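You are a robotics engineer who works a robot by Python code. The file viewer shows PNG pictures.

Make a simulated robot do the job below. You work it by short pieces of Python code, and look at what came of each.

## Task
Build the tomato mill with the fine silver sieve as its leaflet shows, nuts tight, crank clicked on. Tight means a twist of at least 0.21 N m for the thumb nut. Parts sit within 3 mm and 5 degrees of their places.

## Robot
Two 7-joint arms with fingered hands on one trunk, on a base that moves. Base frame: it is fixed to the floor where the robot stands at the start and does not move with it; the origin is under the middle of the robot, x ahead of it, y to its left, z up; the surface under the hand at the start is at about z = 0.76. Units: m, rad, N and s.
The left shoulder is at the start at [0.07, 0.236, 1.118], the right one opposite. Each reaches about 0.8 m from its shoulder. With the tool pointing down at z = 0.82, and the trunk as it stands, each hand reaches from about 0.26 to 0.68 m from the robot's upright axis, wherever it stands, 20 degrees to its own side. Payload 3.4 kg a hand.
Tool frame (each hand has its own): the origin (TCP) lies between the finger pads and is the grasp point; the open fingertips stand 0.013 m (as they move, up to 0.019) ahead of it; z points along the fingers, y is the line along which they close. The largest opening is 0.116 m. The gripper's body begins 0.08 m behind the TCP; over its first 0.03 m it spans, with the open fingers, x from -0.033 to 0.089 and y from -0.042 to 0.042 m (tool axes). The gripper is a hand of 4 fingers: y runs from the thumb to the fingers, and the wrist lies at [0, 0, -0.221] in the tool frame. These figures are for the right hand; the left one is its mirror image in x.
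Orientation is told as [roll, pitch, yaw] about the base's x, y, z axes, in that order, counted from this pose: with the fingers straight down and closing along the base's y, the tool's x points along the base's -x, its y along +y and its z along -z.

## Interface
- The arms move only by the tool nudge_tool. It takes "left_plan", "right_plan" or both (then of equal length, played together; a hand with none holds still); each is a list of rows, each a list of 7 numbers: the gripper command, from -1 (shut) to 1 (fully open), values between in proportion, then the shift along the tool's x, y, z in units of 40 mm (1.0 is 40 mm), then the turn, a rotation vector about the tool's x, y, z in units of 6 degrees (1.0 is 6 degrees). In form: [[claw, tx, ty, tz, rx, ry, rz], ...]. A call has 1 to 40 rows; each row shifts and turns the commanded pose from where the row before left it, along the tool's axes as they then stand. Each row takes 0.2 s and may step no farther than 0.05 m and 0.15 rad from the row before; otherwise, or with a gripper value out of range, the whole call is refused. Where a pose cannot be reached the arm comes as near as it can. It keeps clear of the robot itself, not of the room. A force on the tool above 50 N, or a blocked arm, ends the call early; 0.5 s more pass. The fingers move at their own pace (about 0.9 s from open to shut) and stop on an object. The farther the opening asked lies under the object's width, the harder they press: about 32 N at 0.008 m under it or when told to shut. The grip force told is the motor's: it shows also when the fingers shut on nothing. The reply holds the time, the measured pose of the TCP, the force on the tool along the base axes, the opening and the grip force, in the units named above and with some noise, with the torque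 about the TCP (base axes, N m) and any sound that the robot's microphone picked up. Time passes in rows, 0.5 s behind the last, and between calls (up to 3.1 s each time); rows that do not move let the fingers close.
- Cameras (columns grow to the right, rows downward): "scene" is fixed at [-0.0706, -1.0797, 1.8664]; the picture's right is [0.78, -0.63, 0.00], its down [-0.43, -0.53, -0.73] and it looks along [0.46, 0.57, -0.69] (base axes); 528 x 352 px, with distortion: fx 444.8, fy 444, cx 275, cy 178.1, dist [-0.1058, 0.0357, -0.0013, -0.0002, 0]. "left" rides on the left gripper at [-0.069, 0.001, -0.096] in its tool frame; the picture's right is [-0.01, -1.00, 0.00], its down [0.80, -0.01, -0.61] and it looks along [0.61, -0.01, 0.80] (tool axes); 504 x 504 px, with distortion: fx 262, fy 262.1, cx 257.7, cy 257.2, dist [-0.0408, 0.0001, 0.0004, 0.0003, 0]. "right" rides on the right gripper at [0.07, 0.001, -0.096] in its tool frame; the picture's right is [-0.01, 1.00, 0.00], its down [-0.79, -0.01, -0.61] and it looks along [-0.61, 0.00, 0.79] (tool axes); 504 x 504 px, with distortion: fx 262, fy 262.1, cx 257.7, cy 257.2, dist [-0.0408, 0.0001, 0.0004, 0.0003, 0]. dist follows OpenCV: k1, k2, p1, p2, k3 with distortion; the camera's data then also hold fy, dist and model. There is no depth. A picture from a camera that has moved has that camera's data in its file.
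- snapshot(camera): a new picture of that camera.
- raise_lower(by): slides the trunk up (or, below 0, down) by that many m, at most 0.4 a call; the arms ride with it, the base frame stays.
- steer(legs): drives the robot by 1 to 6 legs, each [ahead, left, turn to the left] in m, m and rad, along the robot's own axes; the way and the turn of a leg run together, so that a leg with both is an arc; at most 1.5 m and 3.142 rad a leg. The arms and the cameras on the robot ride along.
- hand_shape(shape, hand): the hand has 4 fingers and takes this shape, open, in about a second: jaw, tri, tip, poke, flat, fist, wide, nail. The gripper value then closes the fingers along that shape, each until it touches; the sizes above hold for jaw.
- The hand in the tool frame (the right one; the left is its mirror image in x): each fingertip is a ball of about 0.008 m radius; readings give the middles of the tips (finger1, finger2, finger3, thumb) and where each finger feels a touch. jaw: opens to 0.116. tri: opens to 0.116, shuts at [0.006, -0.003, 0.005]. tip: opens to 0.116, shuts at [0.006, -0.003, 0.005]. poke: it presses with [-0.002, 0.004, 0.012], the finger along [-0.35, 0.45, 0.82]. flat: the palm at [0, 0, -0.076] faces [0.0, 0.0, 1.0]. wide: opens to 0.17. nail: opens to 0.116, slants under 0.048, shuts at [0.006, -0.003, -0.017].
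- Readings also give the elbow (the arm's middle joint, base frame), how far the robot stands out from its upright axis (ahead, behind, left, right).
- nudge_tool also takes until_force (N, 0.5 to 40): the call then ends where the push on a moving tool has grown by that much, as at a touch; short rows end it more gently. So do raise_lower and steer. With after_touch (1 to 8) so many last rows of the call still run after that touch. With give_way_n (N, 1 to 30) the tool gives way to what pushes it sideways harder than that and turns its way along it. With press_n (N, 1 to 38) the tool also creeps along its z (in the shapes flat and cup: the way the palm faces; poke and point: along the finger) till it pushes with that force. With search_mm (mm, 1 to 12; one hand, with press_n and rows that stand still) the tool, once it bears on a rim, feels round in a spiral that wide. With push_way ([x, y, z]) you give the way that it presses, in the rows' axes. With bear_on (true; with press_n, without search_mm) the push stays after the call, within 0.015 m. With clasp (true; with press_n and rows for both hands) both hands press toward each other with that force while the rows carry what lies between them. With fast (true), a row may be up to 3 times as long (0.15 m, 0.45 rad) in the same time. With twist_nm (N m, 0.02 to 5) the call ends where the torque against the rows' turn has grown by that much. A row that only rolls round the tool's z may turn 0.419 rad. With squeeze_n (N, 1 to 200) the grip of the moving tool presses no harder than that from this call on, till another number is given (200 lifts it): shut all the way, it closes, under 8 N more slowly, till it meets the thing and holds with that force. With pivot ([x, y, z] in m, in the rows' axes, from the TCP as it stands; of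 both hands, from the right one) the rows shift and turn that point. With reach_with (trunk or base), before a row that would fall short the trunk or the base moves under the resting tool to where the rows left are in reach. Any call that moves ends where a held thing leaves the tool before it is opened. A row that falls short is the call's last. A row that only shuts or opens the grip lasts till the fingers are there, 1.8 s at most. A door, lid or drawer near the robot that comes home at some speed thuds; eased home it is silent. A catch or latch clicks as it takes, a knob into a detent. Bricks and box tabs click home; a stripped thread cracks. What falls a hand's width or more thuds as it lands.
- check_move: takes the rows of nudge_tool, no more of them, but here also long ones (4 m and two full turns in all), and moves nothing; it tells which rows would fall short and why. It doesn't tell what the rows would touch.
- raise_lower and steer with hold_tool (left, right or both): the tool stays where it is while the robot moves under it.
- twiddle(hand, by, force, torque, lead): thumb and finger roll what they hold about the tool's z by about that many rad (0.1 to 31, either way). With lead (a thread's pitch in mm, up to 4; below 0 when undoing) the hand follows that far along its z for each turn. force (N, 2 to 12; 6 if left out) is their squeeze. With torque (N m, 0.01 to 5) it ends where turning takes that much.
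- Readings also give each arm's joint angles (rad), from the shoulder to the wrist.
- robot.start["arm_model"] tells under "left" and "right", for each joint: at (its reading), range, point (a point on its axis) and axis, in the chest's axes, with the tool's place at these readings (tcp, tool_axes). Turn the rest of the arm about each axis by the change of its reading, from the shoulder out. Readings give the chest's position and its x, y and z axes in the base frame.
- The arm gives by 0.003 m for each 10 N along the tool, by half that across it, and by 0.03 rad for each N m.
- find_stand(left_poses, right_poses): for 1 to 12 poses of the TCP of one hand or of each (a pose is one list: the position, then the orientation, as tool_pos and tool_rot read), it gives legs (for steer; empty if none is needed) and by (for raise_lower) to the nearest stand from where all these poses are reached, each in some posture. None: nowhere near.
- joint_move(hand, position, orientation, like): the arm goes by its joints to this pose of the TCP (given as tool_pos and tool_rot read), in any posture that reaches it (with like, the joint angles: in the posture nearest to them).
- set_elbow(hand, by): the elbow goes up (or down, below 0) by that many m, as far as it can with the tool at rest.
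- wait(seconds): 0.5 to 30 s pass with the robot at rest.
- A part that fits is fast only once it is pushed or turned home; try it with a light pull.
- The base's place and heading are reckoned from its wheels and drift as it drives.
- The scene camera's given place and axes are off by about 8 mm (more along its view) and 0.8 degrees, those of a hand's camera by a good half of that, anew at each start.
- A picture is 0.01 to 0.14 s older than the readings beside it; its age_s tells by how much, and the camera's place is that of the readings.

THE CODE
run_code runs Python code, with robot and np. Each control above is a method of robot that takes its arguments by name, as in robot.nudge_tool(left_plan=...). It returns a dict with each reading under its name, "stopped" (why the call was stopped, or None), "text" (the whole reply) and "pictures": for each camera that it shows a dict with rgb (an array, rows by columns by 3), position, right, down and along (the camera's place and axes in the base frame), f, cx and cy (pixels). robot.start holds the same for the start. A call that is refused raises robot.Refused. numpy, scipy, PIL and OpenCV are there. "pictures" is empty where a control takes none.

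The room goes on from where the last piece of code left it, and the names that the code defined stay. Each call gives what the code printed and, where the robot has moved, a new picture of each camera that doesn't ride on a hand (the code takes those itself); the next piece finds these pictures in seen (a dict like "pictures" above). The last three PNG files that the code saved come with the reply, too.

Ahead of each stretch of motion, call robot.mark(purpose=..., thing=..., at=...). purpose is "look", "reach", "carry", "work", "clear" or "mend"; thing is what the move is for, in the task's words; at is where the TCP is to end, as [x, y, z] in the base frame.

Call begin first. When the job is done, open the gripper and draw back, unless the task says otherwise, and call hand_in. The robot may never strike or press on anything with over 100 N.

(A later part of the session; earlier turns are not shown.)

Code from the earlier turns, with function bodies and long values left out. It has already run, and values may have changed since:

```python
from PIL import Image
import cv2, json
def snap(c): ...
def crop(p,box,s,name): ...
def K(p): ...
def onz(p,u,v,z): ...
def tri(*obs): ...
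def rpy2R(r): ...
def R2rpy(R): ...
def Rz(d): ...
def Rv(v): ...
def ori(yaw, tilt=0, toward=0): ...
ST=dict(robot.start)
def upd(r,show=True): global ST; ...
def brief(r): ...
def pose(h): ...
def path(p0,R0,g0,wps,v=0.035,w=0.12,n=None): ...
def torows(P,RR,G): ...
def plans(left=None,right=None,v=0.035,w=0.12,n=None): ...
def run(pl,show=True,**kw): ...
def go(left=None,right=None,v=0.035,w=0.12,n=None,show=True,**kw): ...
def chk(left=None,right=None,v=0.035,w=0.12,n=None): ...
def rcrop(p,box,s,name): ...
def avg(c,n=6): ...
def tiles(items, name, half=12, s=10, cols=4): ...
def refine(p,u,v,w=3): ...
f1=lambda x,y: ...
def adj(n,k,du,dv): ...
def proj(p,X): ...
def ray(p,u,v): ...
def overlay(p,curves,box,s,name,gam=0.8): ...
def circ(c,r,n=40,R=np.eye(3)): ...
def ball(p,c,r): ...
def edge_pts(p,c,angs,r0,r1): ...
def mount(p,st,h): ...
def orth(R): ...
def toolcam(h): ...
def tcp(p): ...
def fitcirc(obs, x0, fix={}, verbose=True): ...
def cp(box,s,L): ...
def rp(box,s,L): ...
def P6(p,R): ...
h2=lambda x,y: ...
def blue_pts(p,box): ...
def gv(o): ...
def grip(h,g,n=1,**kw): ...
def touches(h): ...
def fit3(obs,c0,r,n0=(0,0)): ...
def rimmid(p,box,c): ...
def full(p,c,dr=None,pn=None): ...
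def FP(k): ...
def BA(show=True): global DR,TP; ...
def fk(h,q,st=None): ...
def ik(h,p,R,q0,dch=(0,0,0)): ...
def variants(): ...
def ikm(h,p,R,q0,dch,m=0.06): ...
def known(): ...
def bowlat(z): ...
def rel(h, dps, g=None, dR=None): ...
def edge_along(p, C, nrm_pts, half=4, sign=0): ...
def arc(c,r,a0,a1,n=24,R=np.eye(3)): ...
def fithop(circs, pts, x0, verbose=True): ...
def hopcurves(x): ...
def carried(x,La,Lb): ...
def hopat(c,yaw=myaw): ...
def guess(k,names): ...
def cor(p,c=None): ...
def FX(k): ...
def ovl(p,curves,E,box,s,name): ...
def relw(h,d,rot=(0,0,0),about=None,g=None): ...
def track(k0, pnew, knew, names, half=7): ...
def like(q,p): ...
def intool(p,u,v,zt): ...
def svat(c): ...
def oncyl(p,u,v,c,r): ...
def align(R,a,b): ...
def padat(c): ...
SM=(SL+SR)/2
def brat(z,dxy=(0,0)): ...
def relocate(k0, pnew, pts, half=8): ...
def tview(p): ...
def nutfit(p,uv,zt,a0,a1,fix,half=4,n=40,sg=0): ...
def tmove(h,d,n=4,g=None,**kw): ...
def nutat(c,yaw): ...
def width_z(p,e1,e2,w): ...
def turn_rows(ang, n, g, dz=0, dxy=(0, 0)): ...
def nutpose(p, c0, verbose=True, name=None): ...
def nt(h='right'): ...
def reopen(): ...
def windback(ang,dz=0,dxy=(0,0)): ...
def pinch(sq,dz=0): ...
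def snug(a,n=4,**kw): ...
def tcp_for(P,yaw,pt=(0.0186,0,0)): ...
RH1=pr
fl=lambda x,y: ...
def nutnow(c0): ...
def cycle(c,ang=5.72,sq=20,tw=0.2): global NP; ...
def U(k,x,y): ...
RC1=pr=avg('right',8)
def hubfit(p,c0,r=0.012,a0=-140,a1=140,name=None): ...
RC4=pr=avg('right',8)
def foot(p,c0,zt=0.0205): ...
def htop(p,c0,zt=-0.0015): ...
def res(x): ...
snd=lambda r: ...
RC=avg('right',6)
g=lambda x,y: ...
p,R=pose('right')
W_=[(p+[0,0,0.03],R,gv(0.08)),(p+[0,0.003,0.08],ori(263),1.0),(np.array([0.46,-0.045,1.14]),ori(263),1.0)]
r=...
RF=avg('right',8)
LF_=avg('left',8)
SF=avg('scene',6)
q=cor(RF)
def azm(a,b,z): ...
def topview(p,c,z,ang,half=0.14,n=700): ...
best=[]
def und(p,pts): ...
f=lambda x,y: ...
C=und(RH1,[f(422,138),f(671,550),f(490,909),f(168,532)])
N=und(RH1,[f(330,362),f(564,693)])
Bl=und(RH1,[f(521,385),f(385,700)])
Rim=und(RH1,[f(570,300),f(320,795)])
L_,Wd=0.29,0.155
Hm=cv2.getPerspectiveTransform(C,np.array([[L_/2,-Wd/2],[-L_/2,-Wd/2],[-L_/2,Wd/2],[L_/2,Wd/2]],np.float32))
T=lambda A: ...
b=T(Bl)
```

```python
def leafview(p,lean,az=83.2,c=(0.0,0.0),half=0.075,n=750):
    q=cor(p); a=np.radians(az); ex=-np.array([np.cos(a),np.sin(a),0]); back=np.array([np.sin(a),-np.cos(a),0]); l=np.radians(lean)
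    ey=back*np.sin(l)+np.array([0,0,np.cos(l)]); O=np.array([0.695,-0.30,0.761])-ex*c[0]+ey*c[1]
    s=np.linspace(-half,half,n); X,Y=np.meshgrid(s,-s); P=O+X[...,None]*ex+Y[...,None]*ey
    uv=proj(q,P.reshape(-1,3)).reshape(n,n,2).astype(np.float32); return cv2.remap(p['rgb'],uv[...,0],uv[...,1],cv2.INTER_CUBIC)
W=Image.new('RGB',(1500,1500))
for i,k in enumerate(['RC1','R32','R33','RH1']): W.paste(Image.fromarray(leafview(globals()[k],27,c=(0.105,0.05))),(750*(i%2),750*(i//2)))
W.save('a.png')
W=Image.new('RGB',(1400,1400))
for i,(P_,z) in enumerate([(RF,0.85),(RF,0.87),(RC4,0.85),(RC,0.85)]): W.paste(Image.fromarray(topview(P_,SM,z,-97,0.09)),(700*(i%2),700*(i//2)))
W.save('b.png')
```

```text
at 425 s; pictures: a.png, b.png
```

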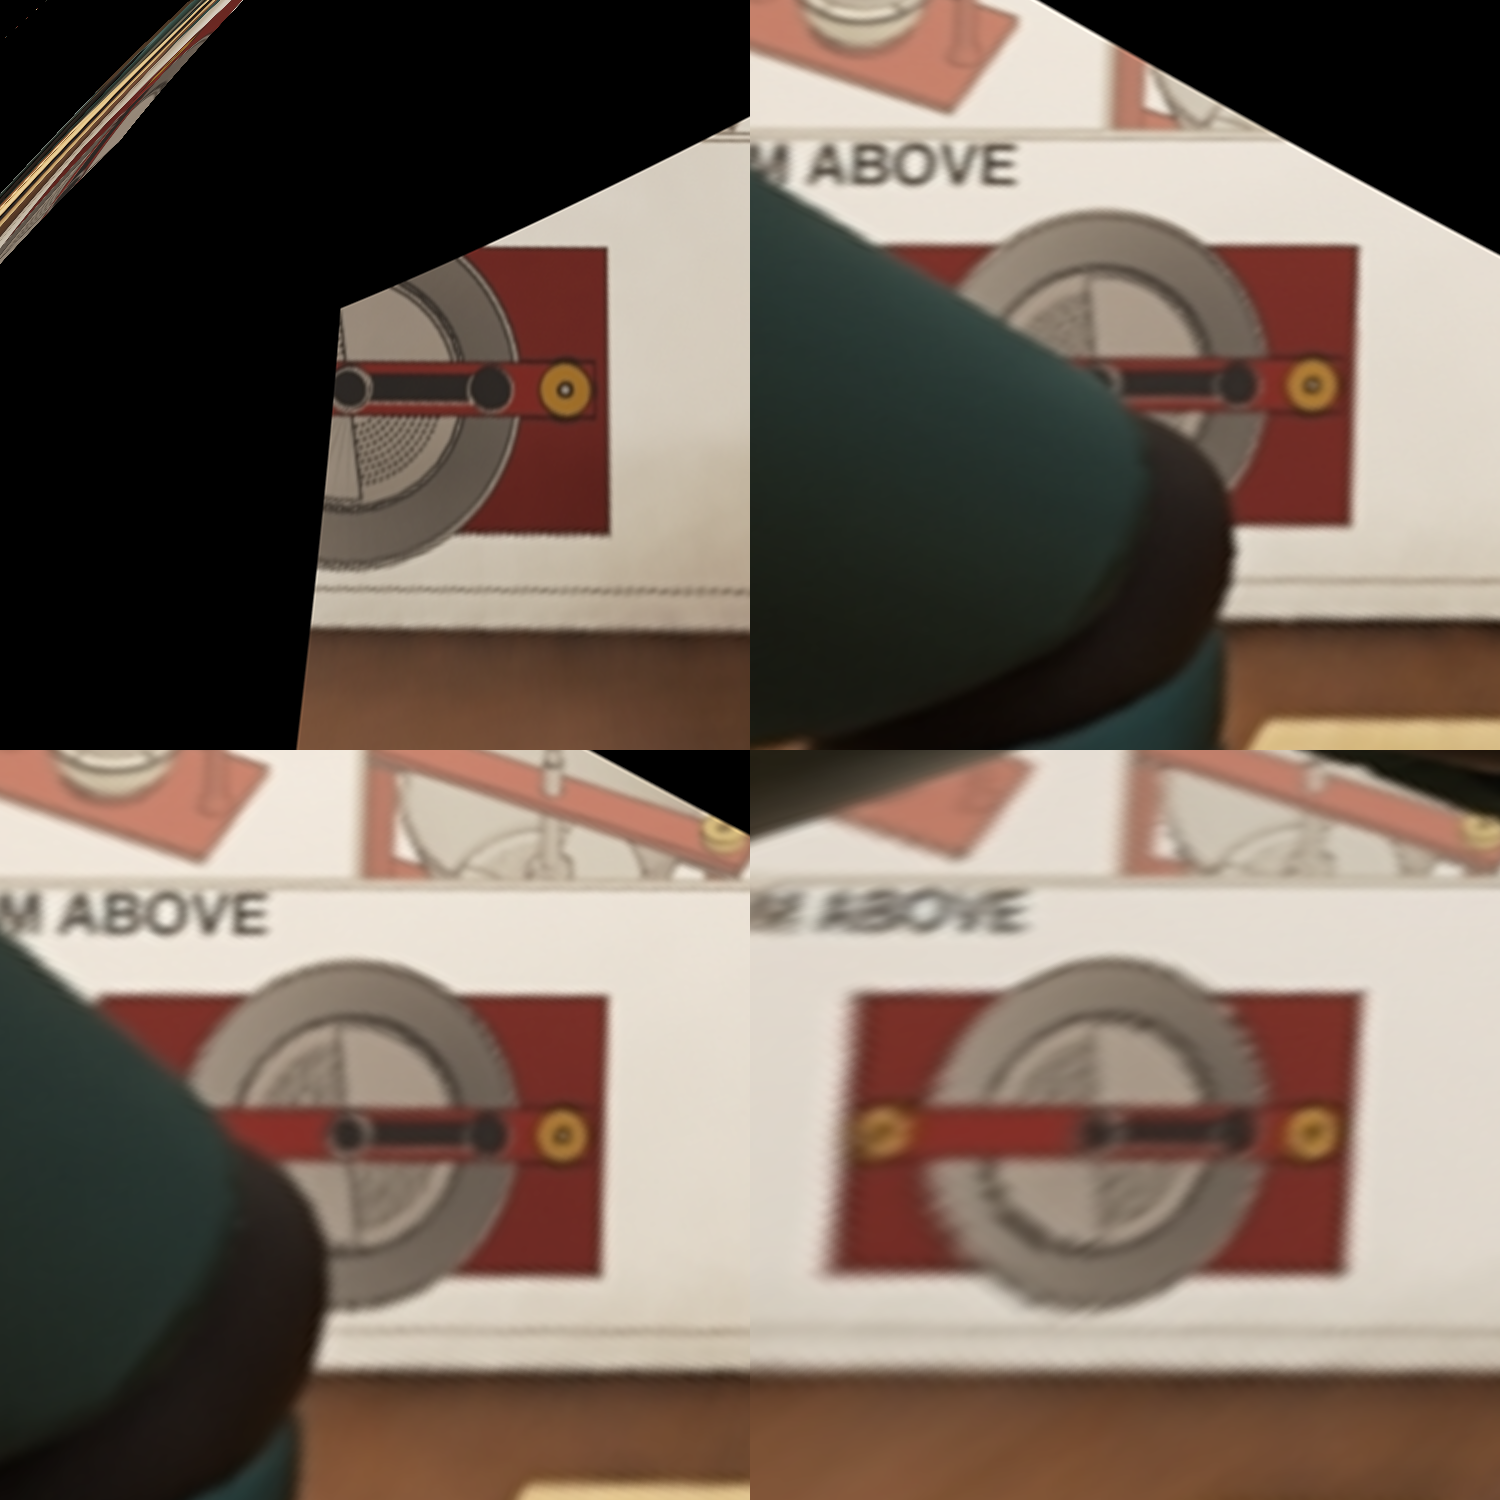

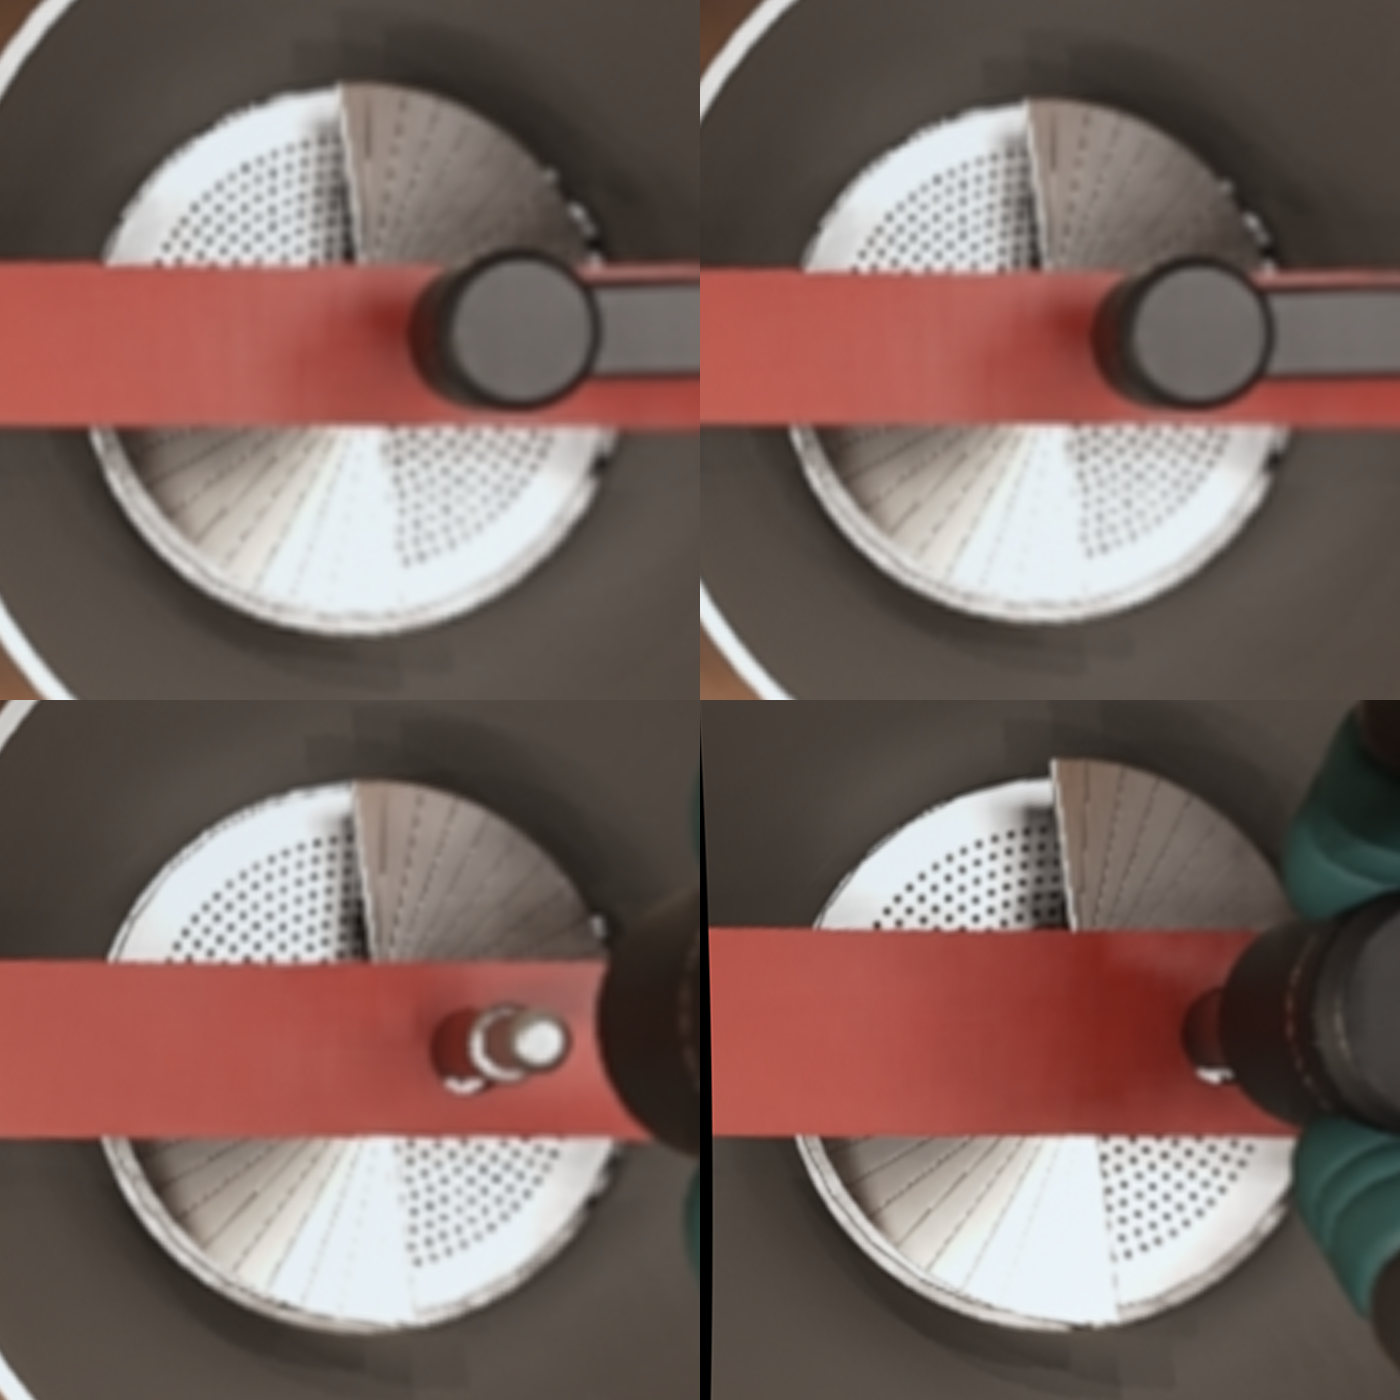

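Request:
hand_in()

```text
Handed in.
```

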